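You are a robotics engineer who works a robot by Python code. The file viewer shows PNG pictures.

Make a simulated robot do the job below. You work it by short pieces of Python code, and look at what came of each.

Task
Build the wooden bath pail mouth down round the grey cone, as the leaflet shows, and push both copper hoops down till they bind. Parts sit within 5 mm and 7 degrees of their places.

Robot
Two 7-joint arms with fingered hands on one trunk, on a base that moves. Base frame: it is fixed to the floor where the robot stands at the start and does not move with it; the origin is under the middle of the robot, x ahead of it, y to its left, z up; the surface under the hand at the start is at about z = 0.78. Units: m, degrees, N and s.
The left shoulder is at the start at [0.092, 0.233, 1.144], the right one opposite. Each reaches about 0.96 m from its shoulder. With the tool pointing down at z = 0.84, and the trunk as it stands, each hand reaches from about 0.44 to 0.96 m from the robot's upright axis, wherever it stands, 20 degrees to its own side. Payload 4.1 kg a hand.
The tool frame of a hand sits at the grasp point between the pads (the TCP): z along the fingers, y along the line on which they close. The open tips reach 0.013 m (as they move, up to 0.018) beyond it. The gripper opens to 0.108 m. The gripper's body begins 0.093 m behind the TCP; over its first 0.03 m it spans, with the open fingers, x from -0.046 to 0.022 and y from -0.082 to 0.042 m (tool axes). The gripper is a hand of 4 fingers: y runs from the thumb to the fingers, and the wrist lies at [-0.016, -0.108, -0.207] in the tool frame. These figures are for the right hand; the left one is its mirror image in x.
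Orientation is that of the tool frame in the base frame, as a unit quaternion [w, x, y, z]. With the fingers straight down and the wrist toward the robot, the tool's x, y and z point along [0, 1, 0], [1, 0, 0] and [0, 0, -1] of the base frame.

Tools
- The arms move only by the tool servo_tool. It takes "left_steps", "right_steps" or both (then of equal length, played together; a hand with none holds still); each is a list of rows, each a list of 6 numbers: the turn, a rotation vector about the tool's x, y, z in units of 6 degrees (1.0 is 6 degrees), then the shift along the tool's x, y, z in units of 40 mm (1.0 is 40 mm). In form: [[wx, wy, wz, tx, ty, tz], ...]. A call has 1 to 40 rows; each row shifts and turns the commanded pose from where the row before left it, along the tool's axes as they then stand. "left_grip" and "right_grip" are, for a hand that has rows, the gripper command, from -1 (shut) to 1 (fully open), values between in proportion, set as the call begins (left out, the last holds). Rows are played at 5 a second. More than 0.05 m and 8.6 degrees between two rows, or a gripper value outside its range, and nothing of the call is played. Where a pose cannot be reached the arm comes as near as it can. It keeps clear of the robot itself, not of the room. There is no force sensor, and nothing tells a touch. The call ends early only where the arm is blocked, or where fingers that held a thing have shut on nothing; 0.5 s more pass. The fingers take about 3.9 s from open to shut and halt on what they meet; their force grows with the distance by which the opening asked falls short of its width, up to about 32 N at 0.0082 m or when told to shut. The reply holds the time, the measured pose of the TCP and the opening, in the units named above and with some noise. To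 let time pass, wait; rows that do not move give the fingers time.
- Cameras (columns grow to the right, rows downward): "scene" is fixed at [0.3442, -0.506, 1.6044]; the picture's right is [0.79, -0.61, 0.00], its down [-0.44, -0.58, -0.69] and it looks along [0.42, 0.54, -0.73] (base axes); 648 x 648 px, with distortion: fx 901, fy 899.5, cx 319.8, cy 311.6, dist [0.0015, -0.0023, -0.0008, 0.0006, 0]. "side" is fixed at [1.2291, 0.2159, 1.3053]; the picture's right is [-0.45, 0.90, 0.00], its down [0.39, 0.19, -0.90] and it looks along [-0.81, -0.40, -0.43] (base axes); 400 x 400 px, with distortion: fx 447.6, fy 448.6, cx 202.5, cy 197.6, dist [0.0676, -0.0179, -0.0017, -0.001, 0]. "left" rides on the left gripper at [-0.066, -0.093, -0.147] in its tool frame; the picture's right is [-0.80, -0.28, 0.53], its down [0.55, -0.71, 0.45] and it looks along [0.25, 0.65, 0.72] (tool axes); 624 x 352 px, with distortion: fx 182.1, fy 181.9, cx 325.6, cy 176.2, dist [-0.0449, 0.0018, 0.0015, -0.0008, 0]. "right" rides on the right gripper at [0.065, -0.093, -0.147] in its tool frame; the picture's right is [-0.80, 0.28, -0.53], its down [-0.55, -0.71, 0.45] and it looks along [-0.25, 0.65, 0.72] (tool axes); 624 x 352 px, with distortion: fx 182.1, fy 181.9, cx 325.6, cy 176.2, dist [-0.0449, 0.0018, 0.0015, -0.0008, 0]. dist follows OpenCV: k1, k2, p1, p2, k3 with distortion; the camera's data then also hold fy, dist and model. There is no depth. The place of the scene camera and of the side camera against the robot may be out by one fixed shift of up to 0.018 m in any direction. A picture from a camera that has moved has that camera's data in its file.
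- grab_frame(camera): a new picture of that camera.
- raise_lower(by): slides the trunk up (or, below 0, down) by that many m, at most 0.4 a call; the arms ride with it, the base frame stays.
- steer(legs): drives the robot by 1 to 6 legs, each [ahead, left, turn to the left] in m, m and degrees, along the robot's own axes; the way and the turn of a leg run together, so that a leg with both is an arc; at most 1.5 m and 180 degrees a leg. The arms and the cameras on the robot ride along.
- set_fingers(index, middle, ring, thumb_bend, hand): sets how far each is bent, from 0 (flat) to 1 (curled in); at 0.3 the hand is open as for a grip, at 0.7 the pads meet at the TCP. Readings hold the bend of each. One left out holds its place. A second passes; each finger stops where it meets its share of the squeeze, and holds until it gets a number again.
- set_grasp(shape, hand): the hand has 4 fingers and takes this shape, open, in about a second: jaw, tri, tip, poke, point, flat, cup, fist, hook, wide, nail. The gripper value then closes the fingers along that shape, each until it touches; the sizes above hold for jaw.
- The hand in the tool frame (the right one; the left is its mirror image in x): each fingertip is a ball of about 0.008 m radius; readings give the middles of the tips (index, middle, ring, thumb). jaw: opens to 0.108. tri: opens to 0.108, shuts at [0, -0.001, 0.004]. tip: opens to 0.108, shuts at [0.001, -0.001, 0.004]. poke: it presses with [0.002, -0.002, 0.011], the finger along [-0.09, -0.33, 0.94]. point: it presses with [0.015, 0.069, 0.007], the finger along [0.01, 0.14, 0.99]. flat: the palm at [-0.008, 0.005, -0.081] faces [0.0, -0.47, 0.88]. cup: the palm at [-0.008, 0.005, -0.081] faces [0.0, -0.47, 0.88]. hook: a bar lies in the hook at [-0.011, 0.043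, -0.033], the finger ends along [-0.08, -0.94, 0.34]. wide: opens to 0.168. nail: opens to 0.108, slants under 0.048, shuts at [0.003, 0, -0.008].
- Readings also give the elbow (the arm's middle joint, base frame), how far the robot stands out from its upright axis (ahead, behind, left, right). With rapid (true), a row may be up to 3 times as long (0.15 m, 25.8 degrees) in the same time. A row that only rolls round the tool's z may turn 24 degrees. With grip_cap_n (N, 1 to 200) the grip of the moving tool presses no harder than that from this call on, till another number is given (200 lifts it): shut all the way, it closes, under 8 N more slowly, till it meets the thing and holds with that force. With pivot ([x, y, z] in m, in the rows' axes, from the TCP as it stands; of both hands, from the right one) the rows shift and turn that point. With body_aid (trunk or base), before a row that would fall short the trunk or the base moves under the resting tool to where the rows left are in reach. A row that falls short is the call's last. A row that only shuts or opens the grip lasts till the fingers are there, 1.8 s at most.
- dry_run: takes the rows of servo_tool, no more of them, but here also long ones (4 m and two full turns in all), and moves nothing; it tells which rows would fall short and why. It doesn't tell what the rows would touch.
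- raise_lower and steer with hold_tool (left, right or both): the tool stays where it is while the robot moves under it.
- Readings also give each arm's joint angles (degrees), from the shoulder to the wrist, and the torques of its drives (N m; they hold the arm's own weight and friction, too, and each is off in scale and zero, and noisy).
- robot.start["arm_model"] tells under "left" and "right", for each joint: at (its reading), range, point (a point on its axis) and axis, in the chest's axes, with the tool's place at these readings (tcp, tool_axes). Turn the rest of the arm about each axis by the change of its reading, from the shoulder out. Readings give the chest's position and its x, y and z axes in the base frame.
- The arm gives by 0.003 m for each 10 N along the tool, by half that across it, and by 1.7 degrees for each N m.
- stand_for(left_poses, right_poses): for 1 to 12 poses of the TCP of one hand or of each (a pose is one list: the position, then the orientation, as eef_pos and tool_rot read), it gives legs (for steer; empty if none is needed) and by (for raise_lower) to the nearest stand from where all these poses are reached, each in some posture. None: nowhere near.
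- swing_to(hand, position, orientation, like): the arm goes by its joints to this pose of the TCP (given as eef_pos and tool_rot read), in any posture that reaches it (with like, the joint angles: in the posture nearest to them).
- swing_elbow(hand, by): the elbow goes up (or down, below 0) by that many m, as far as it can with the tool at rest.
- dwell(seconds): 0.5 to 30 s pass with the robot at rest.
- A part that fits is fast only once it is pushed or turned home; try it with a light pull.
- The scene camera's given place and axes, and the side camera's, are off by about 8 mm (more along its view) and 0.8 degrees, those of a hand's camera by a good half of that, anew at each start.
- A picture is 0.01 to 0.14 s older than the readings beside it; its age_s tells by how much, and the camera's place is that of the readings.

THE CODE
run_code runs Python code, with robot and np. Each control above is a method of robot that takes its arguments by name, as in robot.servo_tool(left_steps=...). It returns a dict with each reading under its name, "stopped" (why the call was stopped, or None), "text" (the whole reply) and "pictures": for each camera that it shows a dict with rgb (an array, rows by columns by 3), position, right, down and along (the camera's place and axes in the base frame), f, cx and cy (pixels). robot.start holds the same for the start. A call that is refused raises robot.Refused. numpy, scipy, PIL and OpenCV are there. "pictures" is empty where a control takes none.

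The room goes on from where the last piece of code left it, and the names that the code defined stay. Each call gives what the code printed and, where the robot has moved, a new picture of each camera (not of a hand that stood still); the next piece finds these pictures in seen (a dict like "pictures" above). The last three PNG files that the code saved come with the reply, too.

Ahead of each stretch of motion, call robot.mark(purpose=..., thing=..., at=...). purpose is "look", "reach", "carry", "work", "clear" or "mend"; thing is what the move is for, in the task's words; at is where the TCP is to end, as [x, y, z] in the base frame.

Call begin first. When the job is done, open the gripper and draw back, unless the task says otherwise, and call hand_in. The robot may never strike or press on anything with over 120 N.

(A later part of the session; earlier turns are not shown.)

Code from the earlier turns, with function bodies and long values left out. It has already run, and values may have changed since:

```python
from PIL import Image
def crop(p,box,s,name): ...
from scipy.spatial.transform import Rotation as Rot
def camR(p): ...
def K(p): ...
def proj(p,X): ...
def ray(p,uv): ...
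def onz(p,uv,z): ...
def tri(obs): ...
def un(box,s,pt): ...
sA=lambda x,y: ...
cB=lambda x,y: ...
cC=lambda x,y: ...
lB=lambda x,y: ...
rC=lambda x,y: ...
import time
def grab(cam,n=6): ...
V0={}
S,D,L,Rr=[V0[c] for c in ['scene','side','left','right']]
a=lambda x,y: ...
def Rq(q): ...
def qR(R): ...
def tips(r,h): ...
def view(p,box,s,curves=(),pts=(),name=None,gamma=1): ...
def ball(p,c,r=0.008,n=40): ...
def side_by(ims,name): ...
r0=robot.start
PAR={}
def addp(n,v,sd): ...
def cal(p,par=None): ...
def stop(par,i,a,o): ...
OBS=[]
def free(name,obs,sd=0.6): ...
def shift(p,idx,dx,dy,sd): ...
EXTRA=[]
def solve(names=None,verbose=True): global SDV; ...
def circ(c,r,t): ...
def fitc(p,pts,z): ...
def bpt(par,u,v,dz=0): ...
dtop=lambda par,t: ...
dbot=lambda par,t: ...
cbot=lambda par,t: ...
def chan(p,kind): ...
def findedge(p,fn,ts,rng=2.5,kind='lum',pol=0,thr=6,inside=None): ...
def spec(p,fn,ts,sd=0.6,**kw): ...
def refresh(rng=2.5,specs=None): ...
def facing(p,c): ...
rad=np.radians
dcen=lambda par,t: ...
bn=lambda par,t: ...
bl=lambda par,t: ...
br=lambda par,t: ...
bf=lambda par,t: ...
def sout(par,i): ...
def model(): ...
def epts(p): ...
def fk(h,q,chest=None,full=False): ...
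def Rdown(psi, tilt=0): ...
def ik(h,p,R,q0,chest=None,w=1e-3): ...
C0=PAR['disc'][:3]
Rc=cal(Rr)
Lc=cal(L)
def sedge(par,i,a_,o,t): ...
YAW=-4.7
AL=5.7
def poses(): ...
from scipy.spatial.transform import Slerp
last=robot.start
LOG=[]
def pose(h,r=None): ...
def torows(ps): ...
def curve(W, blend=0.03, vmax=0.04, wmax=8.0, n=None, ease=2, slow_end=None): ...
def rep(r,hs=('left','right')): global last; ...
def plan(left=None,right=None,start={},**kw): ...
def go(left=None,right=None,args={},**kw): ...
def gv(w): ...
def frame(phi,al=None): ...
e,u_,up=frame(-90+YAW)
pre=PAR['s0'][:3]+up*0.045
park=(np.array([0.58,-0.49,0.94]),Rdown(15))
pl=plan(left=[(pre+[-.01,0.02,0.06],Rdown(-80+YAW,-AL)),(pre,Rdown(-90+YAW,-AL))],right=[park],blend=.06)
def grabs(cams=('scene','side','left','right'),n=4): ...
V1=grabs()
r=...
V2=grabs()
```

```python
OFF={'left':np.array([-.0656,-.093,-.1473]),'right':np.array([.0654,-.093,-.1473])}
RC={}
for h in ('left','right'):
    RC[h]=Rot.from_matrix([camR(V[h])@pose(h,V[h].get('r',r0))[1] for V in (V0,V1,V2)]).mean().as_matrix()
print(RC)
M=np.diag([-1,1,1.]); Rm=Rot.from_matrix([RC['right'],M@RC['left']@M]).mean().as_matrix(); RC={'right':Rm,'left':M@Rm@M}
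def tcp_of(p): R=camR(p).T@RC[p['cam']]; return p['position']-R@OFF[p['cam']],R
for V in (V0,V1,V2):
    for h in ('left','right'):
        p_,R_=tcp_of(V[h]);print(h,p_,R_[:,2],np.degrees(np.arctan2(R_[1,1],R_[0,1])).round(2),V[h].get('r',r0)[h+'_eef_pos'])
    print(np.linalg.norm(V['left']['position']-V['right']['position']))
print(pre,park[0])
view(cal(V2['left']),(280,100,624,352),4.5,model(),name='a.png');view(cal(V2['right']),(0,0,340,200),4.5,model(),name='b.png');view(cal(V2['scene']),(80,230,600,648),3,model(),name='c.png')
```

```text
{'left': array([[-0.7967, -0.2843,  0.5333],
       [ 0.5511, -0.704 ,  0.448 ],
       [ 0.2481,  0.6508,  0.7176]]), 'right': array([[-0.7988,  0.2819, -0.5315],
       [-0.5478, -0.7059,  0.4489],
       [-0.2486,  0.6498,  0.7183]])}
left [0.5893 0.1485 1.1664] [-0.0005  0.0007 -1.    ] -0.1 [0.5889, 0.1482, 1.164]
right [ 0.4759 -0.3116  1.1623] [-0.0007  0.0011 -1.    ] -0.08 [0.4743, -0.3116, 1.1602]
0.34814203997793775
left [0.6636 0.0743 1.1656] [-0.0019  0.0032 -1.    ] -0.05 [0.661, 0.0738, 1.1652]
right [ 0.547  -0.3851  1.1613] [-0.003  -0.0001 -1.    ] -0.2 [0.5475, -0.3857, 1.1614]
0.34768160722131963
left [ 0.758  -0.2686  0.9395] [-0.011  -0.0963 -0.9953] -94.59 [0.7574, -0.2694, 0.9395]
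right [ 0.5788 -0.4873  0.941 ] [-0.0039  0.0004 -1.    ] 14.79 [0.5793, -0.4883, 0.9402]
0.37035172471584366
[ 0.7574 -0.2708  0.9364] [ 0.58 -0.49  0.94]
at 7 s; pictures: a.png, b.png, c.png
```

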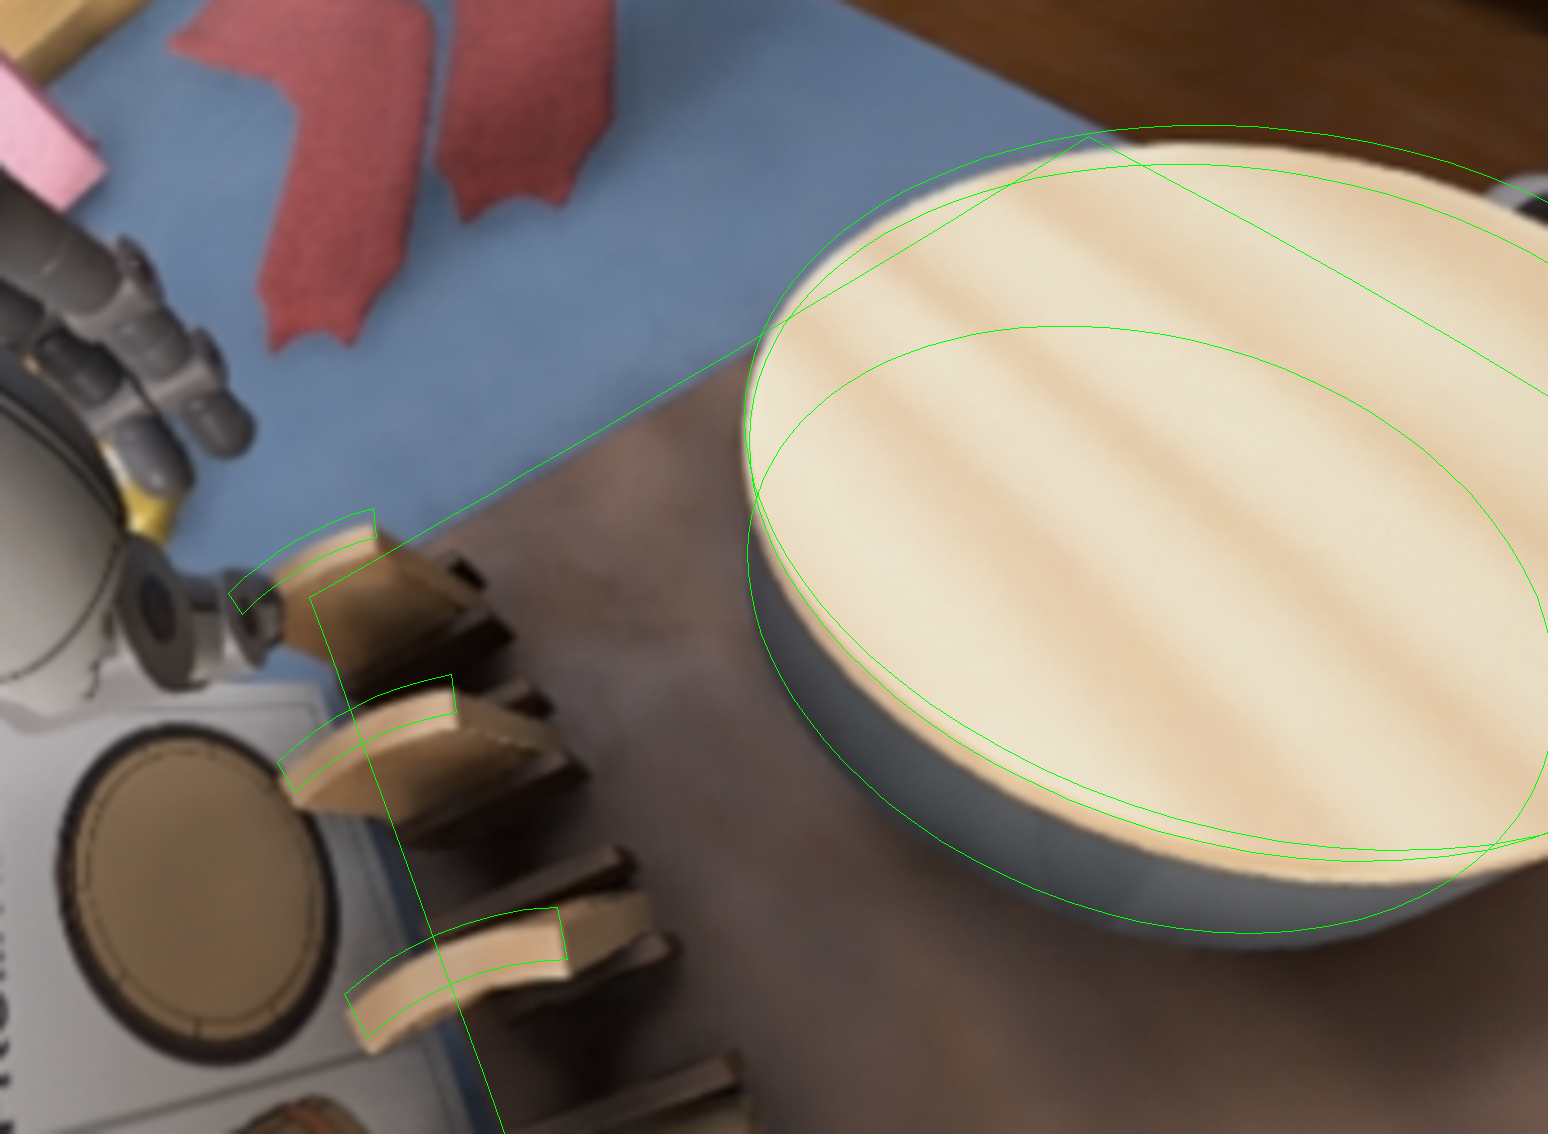

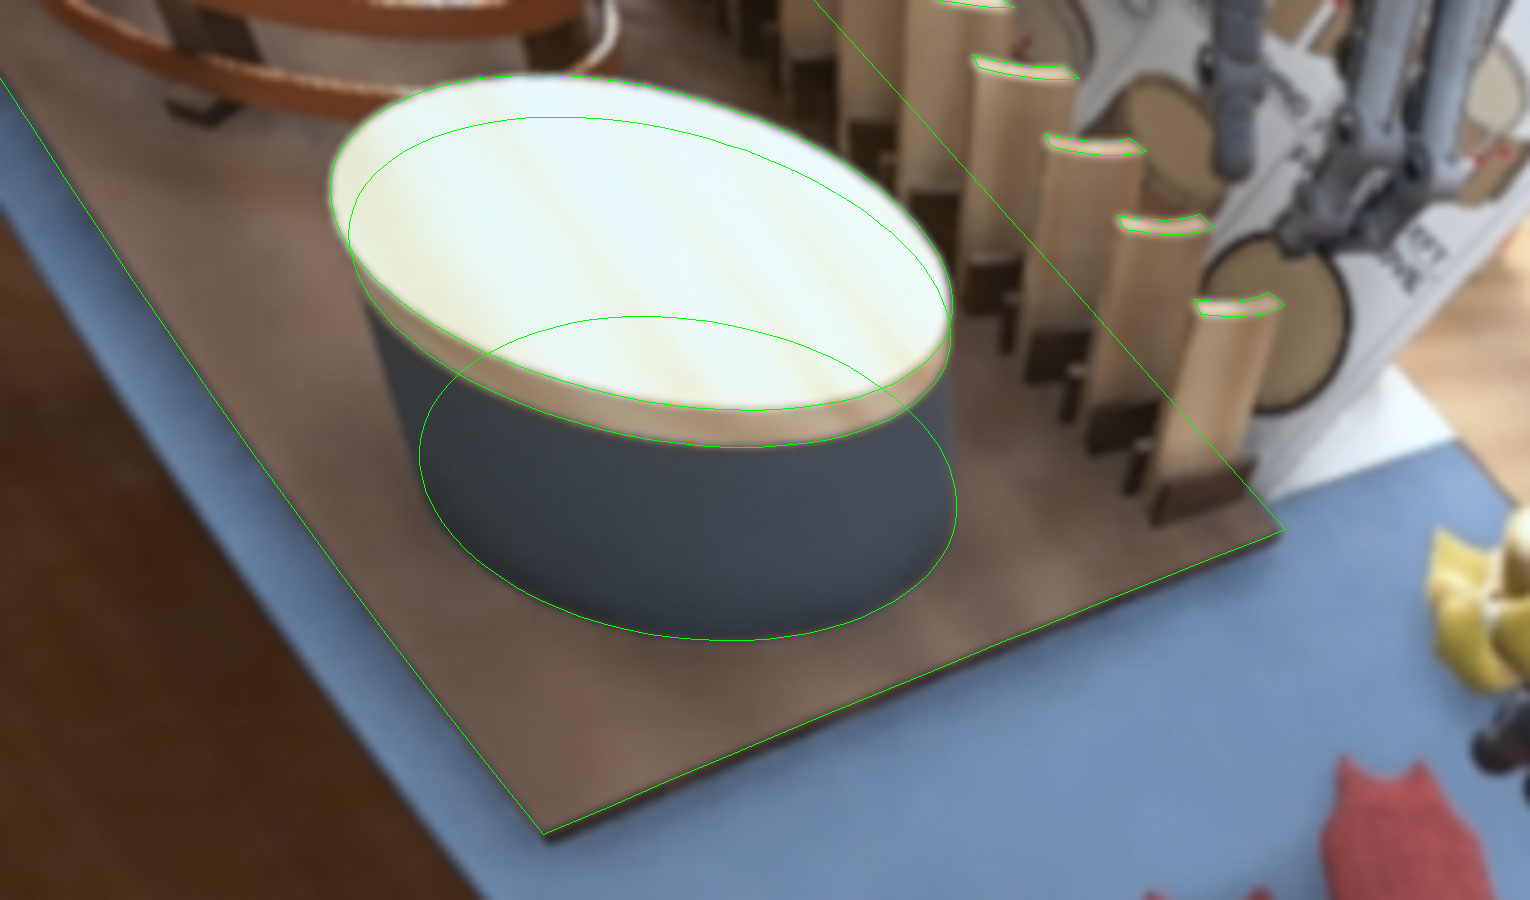

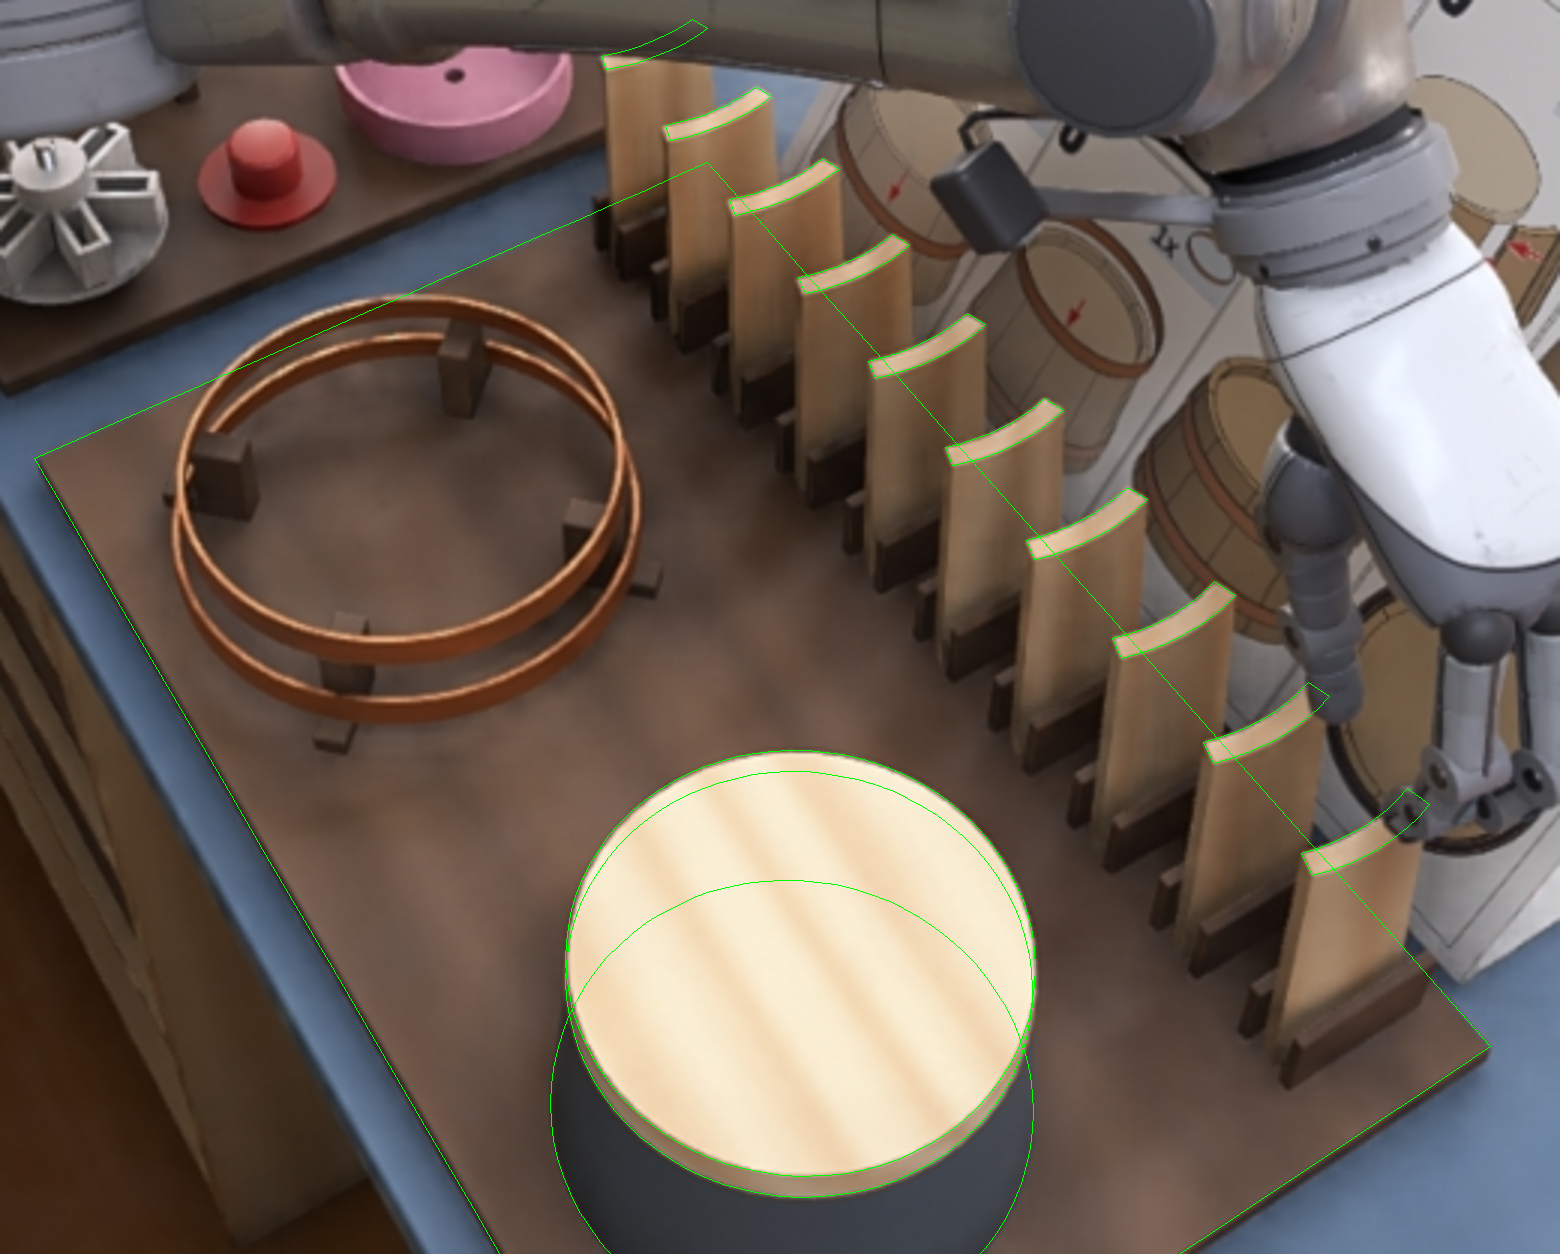

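```python
def cal(p,par=None):
    par=par or PAR; d=par[p['cam']].copy(); R=camR(p); q=dict(p)
    if p.get('id') in par: d[:6]+=par[p['id']]
    q['position']=p['position']+R.T@d[:3]; R2=Rot.from_rotvec(d[3:6]).as_matrix()@R
    q['right'],q['down'],q['along']=R2; q['f']=p['f']*(1+d[6]); q['fy']=p['fy']*(1+d[6])
    k=par['k'+p['cam']]; q['cx']=p['cx']+k[0];q['cy']=p['cy']+k[1];q['dist']=np.array(p['dist'])+[k[2],0,0,0,0]
    return q
for c in ['scene','side','left','right']: addp('k'+c,[0,0,0],[1,1,.002])
def reg(V,name):
    for h in ('left','right'):
        if h in V and 'id' not in V[h]:
            p=V[h];p['id']=name+h[0];addp(p['id'],np.zeros(6),[.0008]*3+[.0015]*3)
            a_,A=tcp_of(p);b_,B=pose(h,p.get('r',r0));m=(a_+b_)/2;Rm=Rot.from_matrix([A,B]).mean().as_matrix()
            p['position']=m+Rm@OFF[h];p['right'],p['down'],p['along']=RC[h]@Rm.T
reg(V0,'v0');reg(V1,'v1');reg(V2,'v2')
L2,R2,S2=V2['left'],V2['right'],V2['scene']
l2=lambda x,y:un((280,100),4.5,(x,y))
OBS.append((L2,lambda par:stop(par,2,np.array([-1,-1,1,1]),np.array([0,1,0,1])),np.array([l2(570,977),l2(560,922),l2(374,1054),l2(348,1012)]),.6))
OBS.append((L2,lambda par:stop(par,1,np.array([-1,-1]),np.array([0,1])),np.array([l2(459,727),l2(454,688)]),.6))
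OBS.append((L2,lambda par:stop(par,0,np.array([-1,-1]),np.array([0,1])),np.array([l2(378,552),l2(375,523)]),.6))
solve(['v2l','left'])
def discspec(p,sd=.5,cone=(-60,60),far=(95,265)):
    f0=facing(p,PAR['disc'])
    spec(p,dtop,f0+rad(np.linspace(*far,18)),kind='r',pol=1,inside=dcen,sd=sd)
    spec(p,dbot,f0+rad(np.linspace(-55,55,12)),kind='r',pol=1,inside=dcen,sd=sd*1.5)
    spec(p,dtop,f0+rad(np.linspace(-55,55,12)),kind='b',pol=1,inside=dcen,sd=sd*1.5)
    if cone: spec(p,cbot,f0+rad(np.linspace(*cone,10)),kind='rb',pol=-1,inside=dcen,thr=3,sd=sd*1.5)
discspec(L2,cone=(-40,40));discspec(R2);discspec(S2,.3,None);discspec(V1['left'],.7);discspec(V1['right'],.7)
spec(S2,cbot,facing(S2,PAR['disc'])+rad(np.array([-75,-68,-60,-55,55,60,68,75])),kind='rb',pol=-1,inside=dcen,thr=3,sd=.5)
spec(S2,bn,np.linspace(.03,.7,10),kind='rb');spec(S2,bl,[.03,.08,.13,.18],kind='rb')
spec(R2,bn,np.linspace(.45,.97,10),kind='rb',sd=1);spec(L2,br,np.linspace(.5,.85,8),kind='rb')
spec(V1['left'],bl,np.linspace(.05,.9,12),kind='rb');spec(V1['left'],bn,np.linspace(.05,.75,12),kind='rb');spec(V1['right'],bl,[.05,.1,.15,.2,.75,.8],kind='rb')
for i in (1,2):
    for o in (0,1): spec(L2,lambda par,t,i=i,o=o:stop(par,i,t,o),np.linspace(-.8,.6,6),kind='lum',sd=.5)
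for i in (0,1,2,3):
    spec(R2,lambda par,t,i=i:sedge(par,i,-1,0,t),np.linspace(.01,.06,5),kind='lum',sd=.7)
spec(R2,lambda par,t:sedge(par,0,1,1,t),np.linspace(.04,.07,5),kind='rb',sd=.7)
EXTRA.append(lambda par:np.diff([par[f's{i}'][4] for i in range(9)])/0.003)
EXTRA.append(lambda par:(par['stv'][0]-(par['disc'][3]-0.001))/0.0005)
EXTRA.append(lambda par:(par['lean'][0]-par['lean'][1])/0.003)
t=time.time()
for rng in [3,1.5,1.2]: refresh(rng);solve()
print(time.time()-t)
for n in PAR: print(n,PAR[n],SDV[n])
view(cal(L2),(280,100,624,352),4.5,model()+[ball(cal(L2),t) for t in tips(last,'left')],epts(L2),name='a.png')
TL_=tips(last,'left')
side_by([view(cal(S2),(490,420,620,560),6,model()+[ball(cal(S2),t) for t in TL_]),view(cal(R2),(250,10,330,90),8,model()+[ball(cal(R2),t) for t in TL_])],'b.png')
view(cal(V2['side']),(20,190,110,280),8,model()+[ball(cal(V2['side']),t) for t in TL_],name='c.png')
```

```text
cost 238.36350407452557 818
cost 479.6532512293443 1342
cost 364.09519053069744 1329
cost 311.53156626757 1319
63.25263571739197
scene [-0.0055 -0.0003  0.0175  0.0005  0.0021  0.0155  0.0034] [0.0014 0.0013 0.0026 0.0018 0.0022 0.0018 0.0026]
side [ 0.0095  0.0056  0.008  -0.0041 -0.0019 -0.0042  0.0004] [0.002  0.0018 0.0026 0.0029 0.0031 0.0019 0.0028]
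left [-0.0002 -0.0009  0.0051  0.0027 -0.0012 -0.0042  0.    ] [0.001  0.001  0.0012 0.003  0.0034 0.002  0.0026]
right [ 0.0014  0.0007  0.0075  0.0023  0.0061 -0.0016 -0.0014] [0.0012 0.0011 0.0014 0.0031 0.0038 0.0023 0.0026]
stv [0.0669 0.008  0.0207] [0.0005 0.0001 0.0163]
s0 [ 0.7576 -0.2749  0.8916 -1.6518  0.3101] [0.0008 0.0008 0.001  0.006  0.0028]
s1 [ 0.761  -0.2301  0.8916 -1.6506  0.3103] [0.0008 0.0007 0.001  0.0059 0.0027]
s2 [ 0.7647 -0.1852  0.8916 -1.6501  0.3094] [0.0008 0.0007 0.001  0.0052 0.0026]
s3 [ 0.7683 -0.1405  0.8916 -1.6505  0.3092] [0.0008 0.0007 0.0009 0.0072 0.0027]
s4 [ 0.7719 -0.0957  0.8917 -1.6534  0.3084] [0.0008 0.0007 0.0009 0.0076 0.0028]
s5 [ 0.776  -0.051   0.8917 -1.6454  0.3062] [0.0009 0.0007 0.0009 0.0084 0.0028]
s6 [ 0.7792 -0.0061  0.8916 -1.6548  0.3049] [0.0009 0.0007 0.0009 0.0083 0.0028]
s7 [ 0.7829  0.0387  0.8917 -1.6531  0.3031] [0.001  0.0007 0.001  0.0081 0.0028]
s8 [ 0.7865  0.0834  0.8918 -1.6521  0.3017] [0.0011 0.0008 0.001  0.0088 0.003 ]
s9 [ 0.7896  0.1281  0.8918 -1.6559  0.3041] [0.0011 0.0008 0.001  0.0085 0.0034]
bowl [0.7704 0.2499 0.7966] [0.0025 0.0033 0.0039]
lfTL [0.9856 0.1097 1.045 ] [0.0017 0.0013 0.0013]
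bFR [ 0.7951 -0.3181  0.784 ] [0.0057 0.0023 0.01  ]
bNL [0.5339 0.1685 0.7914] [0.0017 0.0015 0.0022]
star [0.8727 0.3325 0.8231] [0.0036 0.0046 0.0045]
lfdisc [0.9257 0.0542 0.9531] [0.0028 0.0022 0.0028]
lfabove [ 0.8417 -0.2412  0.8398] [0.0018 0.0012 0.0025]
disc [ 0.6033 -0.2002  0.8826  0.0673  0.0124] [0.0006 0.0005 0.0009 0.0002 0.0004]
cone [0.0755] [0.0002]
board [ 0.5297  0.1708  0.7915 -0.0785  0.2996  0.4685] [0.001  0.001  0.0012 0.0024 0.0009 0.0012]
dtap [0.001] [0.0002]
lean [0.1016 0.1005] [0.0035 0.0044]
kscene [ 0.0476  0.3215 -0.0003] [0.9692 0.9748 0.002 ]
kside [ 0.2298 -0.0357 -0.0001] [0.8944 0.9521 0.002 ]
kleft [-0.1589 -0.4831  0.0008] [0.6632 0.5754 0.0006]
kright [-0.0008 -1.2252 -0.0002] [0.6973 0.6797 0.0007]
v0l [-0.0001  0.0003  0.0003  0.0003  0.0007  0.0002] [0.0006 0.0006 0.0006 0.0013 0.0012 0.0012]
v0r [ 0.0001 -0.0002  0.0001  0.0003 -0.0003 -0.001 ] [0.0007 0.0007 0.0007 0.0013 0.0012 0.0013]
v1l [-0.      0.0001 -0.0001  0.0006 -0.0002  0.    ] [0.0007 0.0007 0.0006 0.0013 0.0012 0.0013]
v1r [ 0.0001 -0.0001  0.     -0.0004  0.0002 -0.0003] [0.0007 0.0007 0.0007 0.0013 0.0013 0.0014]
v2l [ 0.0001 -0.0005 -0.     -0.0008 -0.0005 -0.0004] [0.0007 0.0007 0.0007 0.0014 0.0014 0.0013]
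v2r [-0.0002  0.0003  0.0001  0.0003  0.0003  0.0012] [0.0006 0.0007 0.0007 0.0013 0.0013 0.0014]
at 7 s; pictures: a.png, b.png, c.png
```

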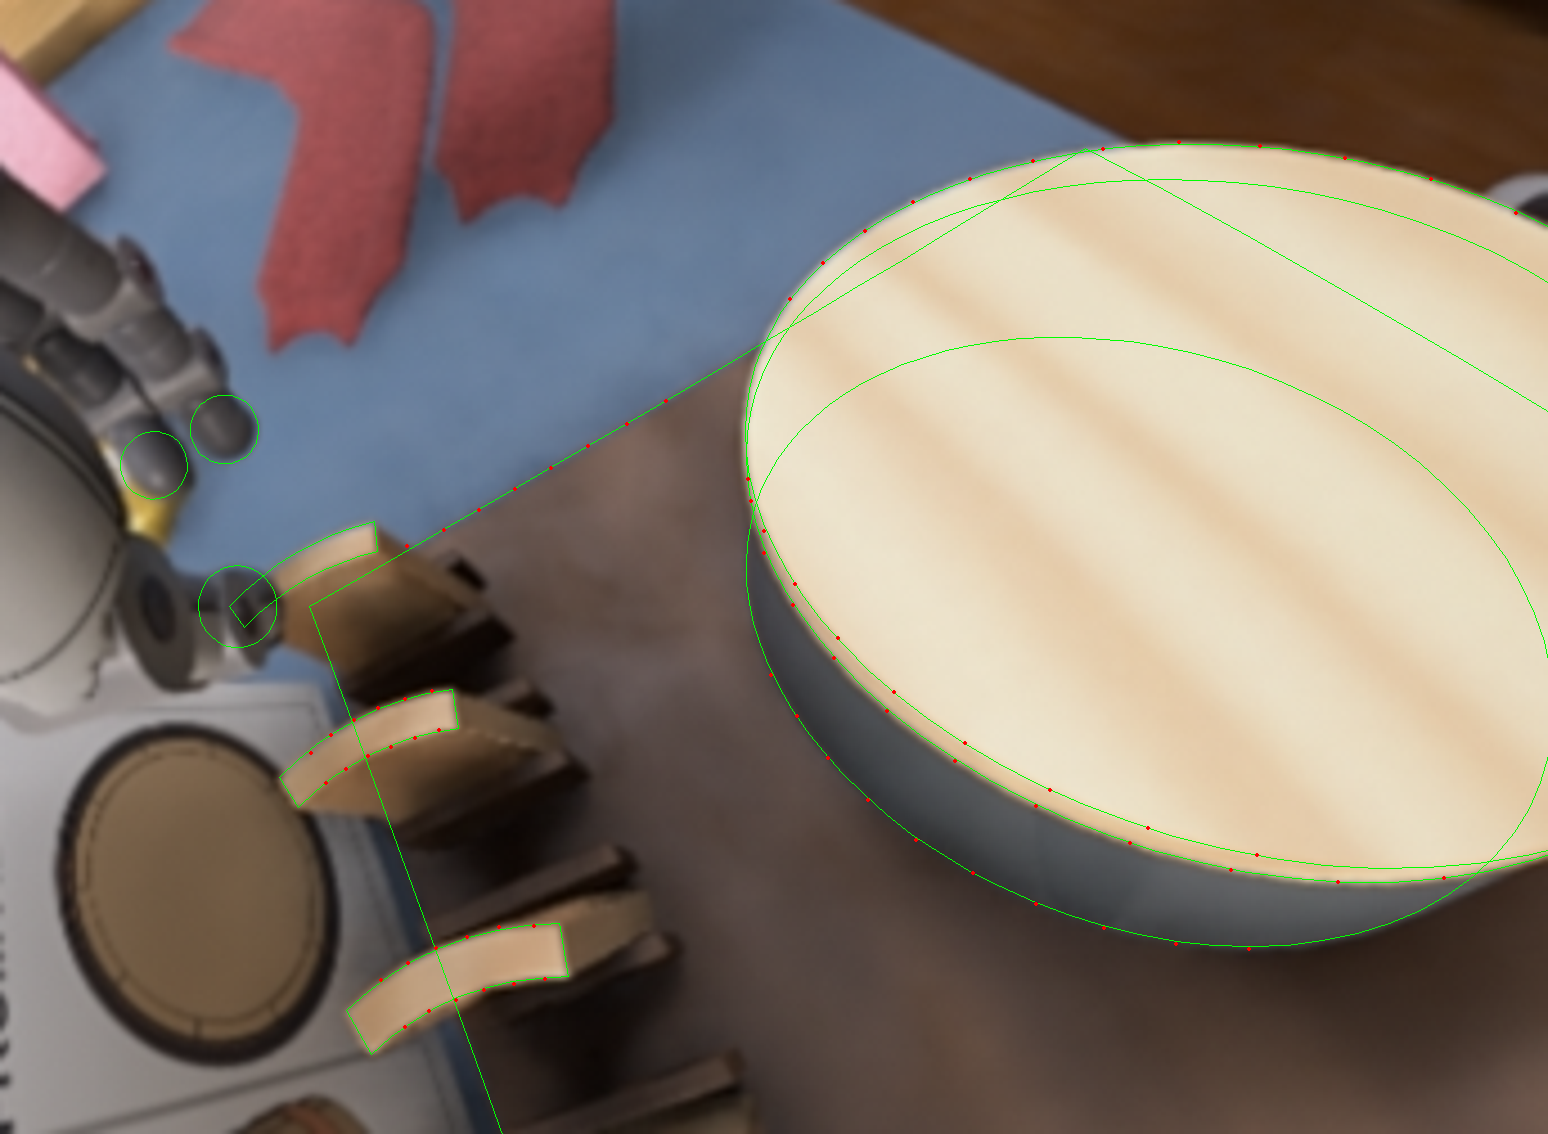

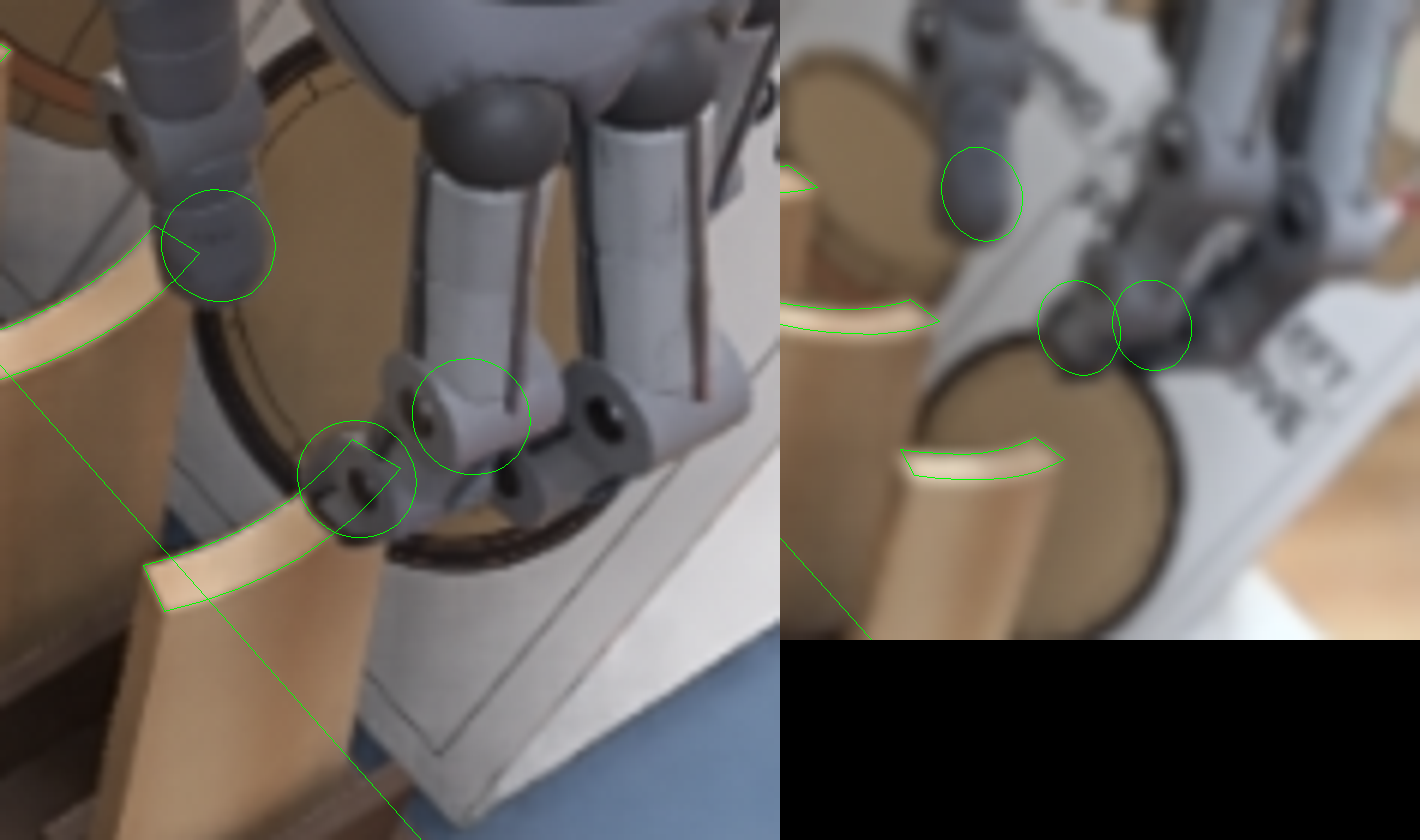

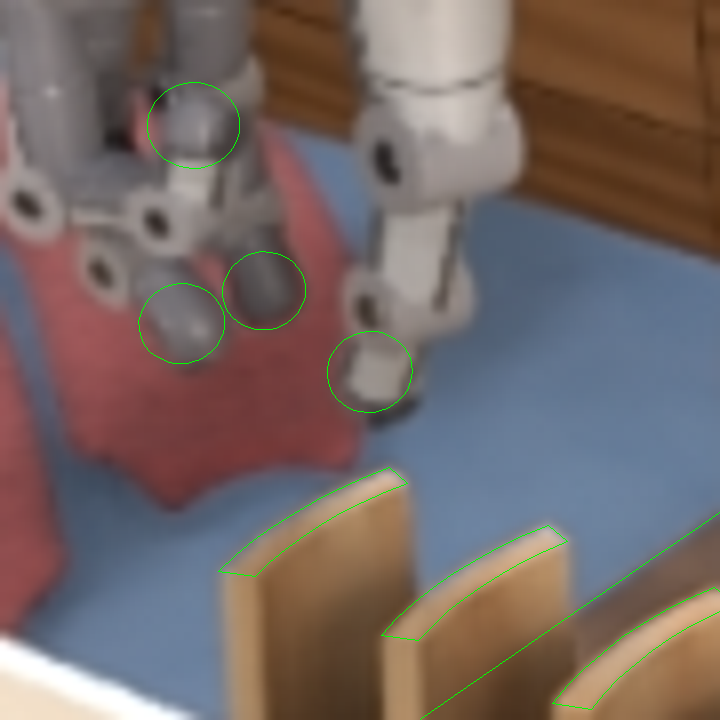

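```python
AL=5.75;YAW=-4.6
CMD={'left':(tcp_of(L2)[0]+[-.0004,0,-.0008],tcp_of(L2)[1]),'right':tcp_of(R2)}
ERR={'left':[],'right':[]}
def go(left=None,right=None,args={},hold=0,**kw):
    pl=plan(left,right,start=CMD,**kw)
    for k in pl: pl[k]+= [[0.]*6]*hold
    n=len(next(iter(pl.values())));assert n<=40,n
    r=robot.servo_tool(**pl,**args);rep(r,[k[:-6] for k in pl])
    for h,w in (('left',left),('right',right)):
        if w: CMD[h]=(np.array(w[-1][0],float),w[-1][1]);chk(h,r,n)
    return r
def chk(h,r,n=0):
    p_,R_=pose(h,r);s=''
    if h in r['pictures']:
        q=dict(r['pictures'][h]);q['cam']=h;a_,A=tcp_of(q);s=np.round((a_-CMD[h][0])*1000,1);e_=(a_+p_)/2-CMD[h][0]
    else: e_=p_-CMD[h][0]
    er=np.degrees(Rot.from_matrix(R_@CMD[h][1].T).as_rotvec());ERR[h].append(np.r_[e_*1000,er])
    print('  ',h,'rows',n,'err mm',np.round((p_-CMD[h][0])*1000,1),s,'deg',np.round(er,2),'chest',r['chest position'])
def grip(h,g,rows=1,**kw):
    r=robot.servo_tool(**{h+'_steps':[[0.]*6]*rows,h+'_grip':g},**kw);rep(r,[h]);chk(h,r);return r
e,u_,up=frame(-90+YAW)
g0=PAR['s0'][:3]-up*0.001
robot.mark(purpose='reach',thing='first stave',at=[float(x) for x in g0])
r=go(left=[(g0,Rdown(-90+YAW,-AL))],vmax=.015)
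V3=grabs()
def look(V,h='left',cams=('scene','side','left','right'),name='a.png',half=.045,c=None,curves=None,px=520,balls=True):
    T_=tips(V[cams[0]]['r'],h);c=pose(h,V[cams[0]]['r'])[0] if c is None else np.array(c);ims=[]
    for cm in cams:
        q=cal(V[cm]);uv=proj(q,c)[0];hw=int(half*q['f']/((c-q['position'])@q['along']))
        box=(int(uv[0])-hw,int(uv[1])-hw,int(uv[0])+hw,int(uv[1])+hw)
        ims.append(view(q,box,px/(2*hw),(model() if curves is None else curves)+([ball(q,t) for t in T_[[0,1,3]]] if balls else [])))
    if len(ims)==4:
        o=Image.new('RGB',(2*px,2*px));[o.paste(im,(px*(i%2),px*(i//2))) for i,im in enumerate(ims)];o.save(name)
    else: side_by(ims,name)
look(V3,curves=[sout(PAR,0)])
```

```text
left [0.7564, -0.2762, 0.8914] psi -94.7 z [-0.008 -0.102 -0.995] w 0.0247 tips [[-0.0094, 0.0196, 0.005], [0.0102, 0.0212, 0.0036], [0.0263, -0.0078, -0.0599], [0.0012, -0.0209, 0.0029]] q [79.3, 8.5, -53.6, 58.8, 93.4, -65.1, -38.4] t 8.4
   left rows 6 err mm [-1.2 -1.2  0.8]  deg [-0.1 -0.  -0.1] chest [0.0771, -0.078, 1.1248]
at 8 s; pictures: scene, left, side, a.png
```

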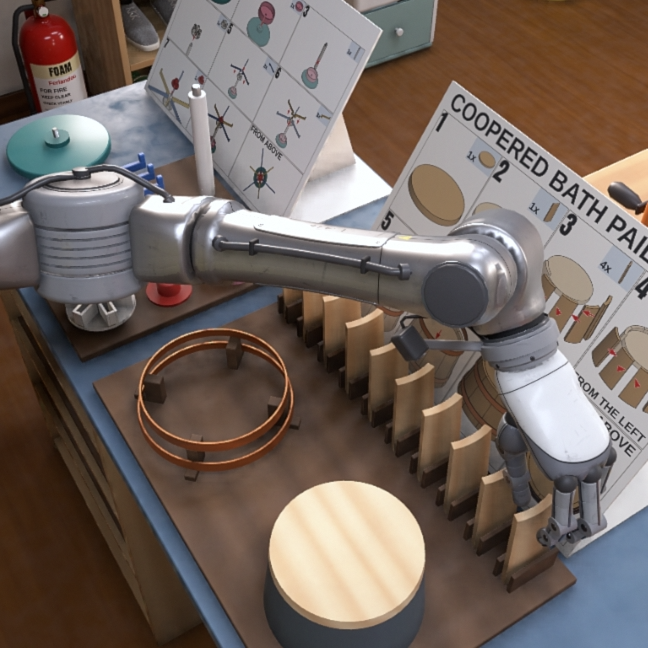

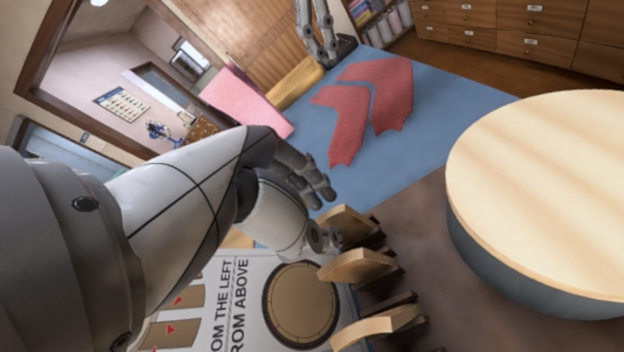

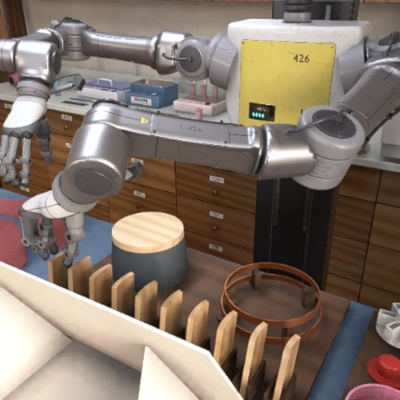

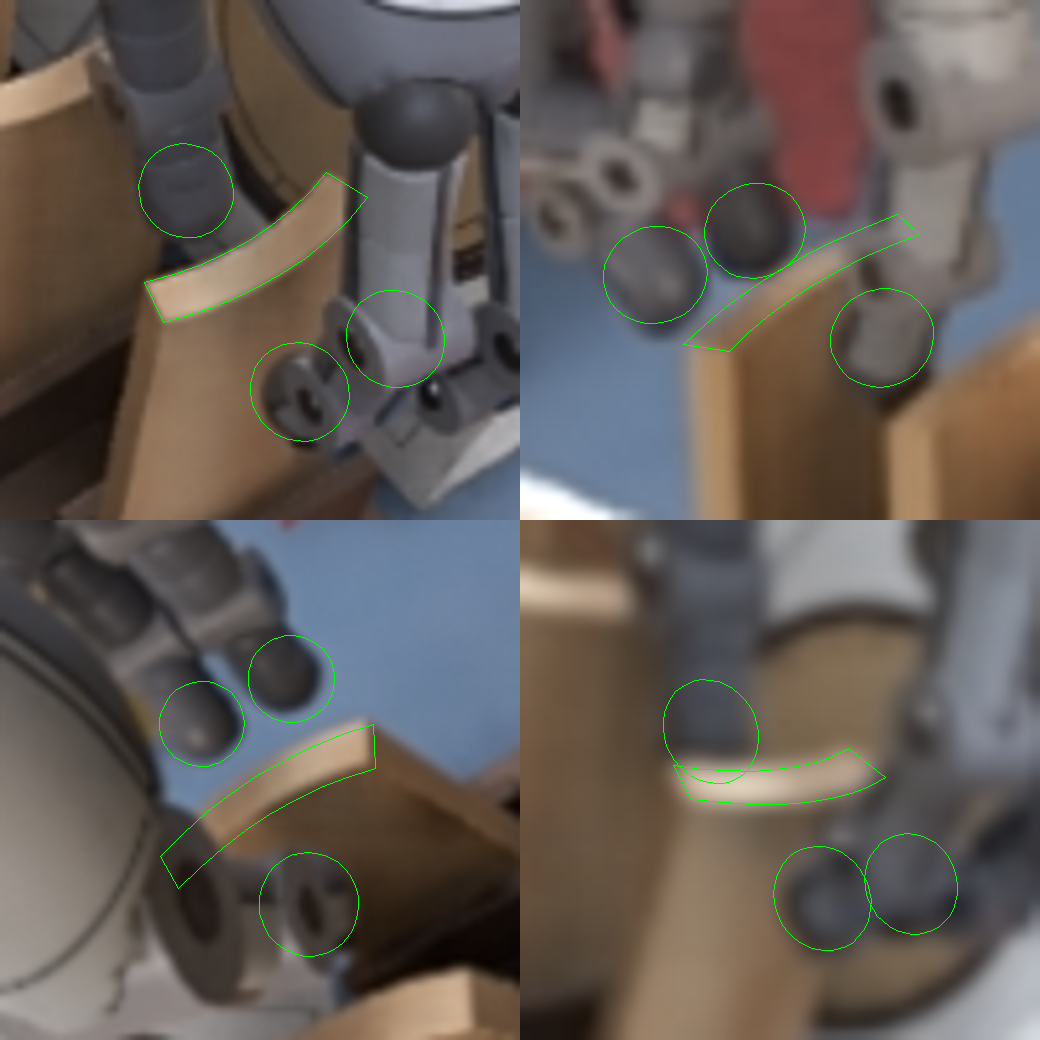

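```python
r=grip('left',-1,rows=1,grip_cap_n=10)
print(r['pictures'].keys())
V4=grabs()
look(V4,curves=[sout(PAR,0)]+[sedge(PAR,0,a_,o,np.linspace(0,.1,5)) for a_,o in [(-1,0),(1,1)]],half=.06,px=640)
```

```text
left [0.757, -0.277, 0.8915] psi -94.6 z [-0.006 -0.1   -0.995] w 0.0001 tips [[-0.0104, 0.0071, 0.0047], [0.0097, 0.0077, 0.0041], [0.0272, -0.0076, -0.0657], [-0.0002, -0.0115, 0.0034]] q [79.3, 8.5, -53.6, 58.8, 93.4, -65.1, -38.4] t 10.3
   left rows 0 err mm [-0.6 -2.   0.9]  deg [ 0.01 -0.12  0.02] chest [0.077, -0.0779, 1.1248]
dict_keys([])
at 10 s; pictures: scene, left, side, a.png
```

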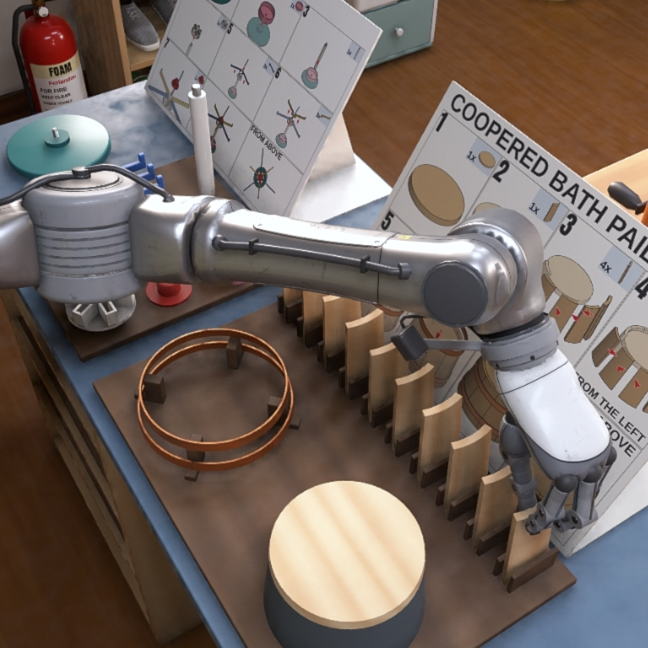

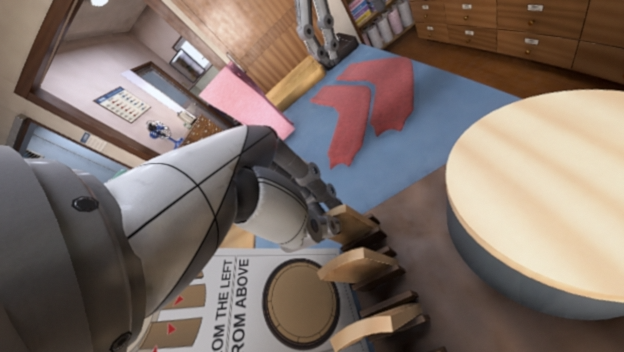

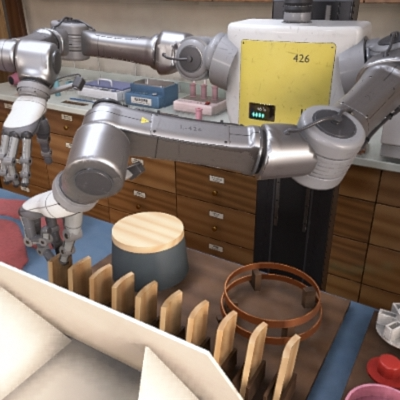

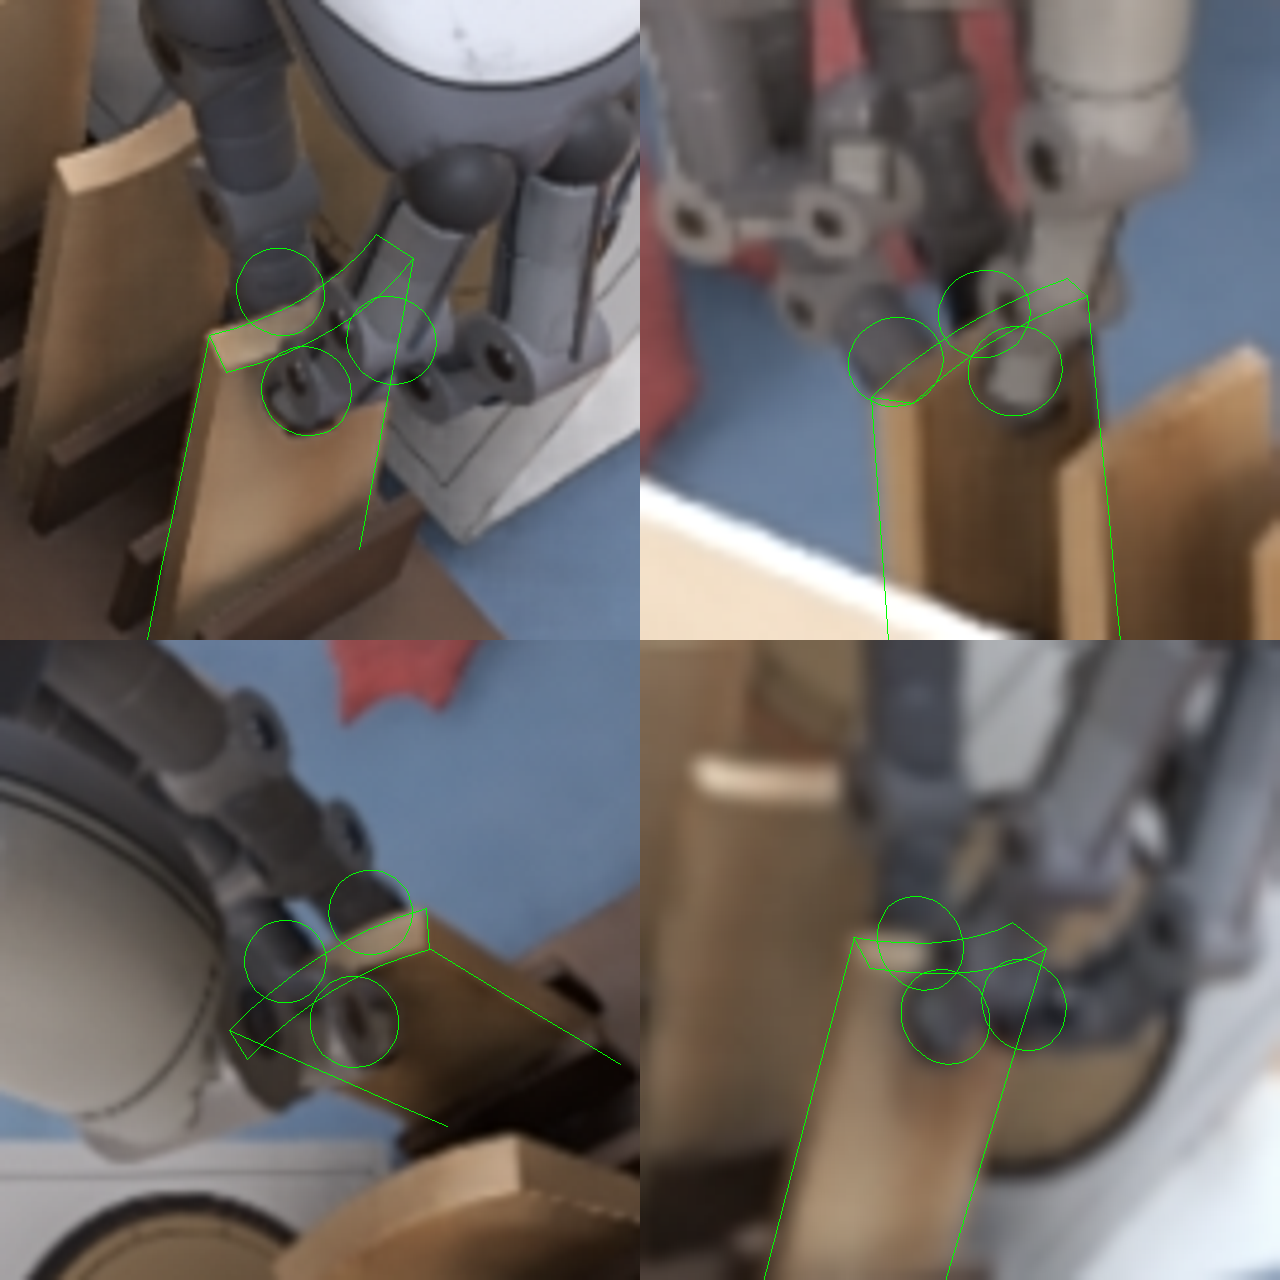

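```python
print(last['left_bend'])
C0=PAR['disc'][:3].copy();ZT=0.8916;RI=0.0664;TH=0.0078;BE=0.310;HS=0.100;RM=RI+TH/2
def Rz(d): return Rot.from_rotvec([0,0,rad(d)]).as_matrix()
def place(phi,dr=0,dz=0,dt=0):
    e,u_,_=frame(phi);return np.array([C0[0],C0[1],ZT+dz])+e*(RM+dr)+u_*dt,Rz(phi)
def rack(i): return np.array([*PAR[f's{i}'][:2],ZT]),Rz(-90+YAW)
def rel(a,b): return a[1].T@(b[0]-a[0]),a[1].T@b[1]   # b in a's frame
def comp(a,b): return a[0]+a[1]@b[0],a[1]@b[1]
PHI=[-126+YAW+36*k for k in range(10)]
G=rel(rack(0),CMD['left'])   # commanded tool pose in the stave's frame
def W(sp): return comp(sp,G)
p0,R0=rack(0);e,u_,up=frame(-90+YAW)
way=[W((p0+up*0.015+[0,0,.035],R0)),W(place(-80,.04,.04)),W(place(PHI[0]+8,.028,.02)),W(place(PHI[0],.009,.012))]
way[1]=(way[1][0],W(place(-110))[1])
robot.mark(purpose='carry',thing='first stave',at=[float(x) for x in W(place(PHI[0],.001,.005))[0]])
r=go(left=way,blend=[.018,.05,.015],vmax=.03)
V5=grabs()
```

```text
[0.69, 0.7, 0.99, 0.68]
left [0.5531, -0.2609, 0.8998] psi -130.9 z [-0.065 -0.078 -0.995] w 0.0008 tips [[-0.0104, 0.0071, 0.0047], [0.0097, 0.0077, 0.0041], [0.0269, -0.0047, -0.071], [-0.0002, -0.0115, 0.0034]] q [72.7, 15.0, -55.3, 94.3, 102.7, -76.2, -44.0] t 14.0
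   left rows 12 err mm [ 1.5 -0.4 -2.8]  deg [-0.13 -0.02 -0.29] chest [0.0768, -0.0778, 1.1249]
at 14 s; pictures: scene, left, side
```

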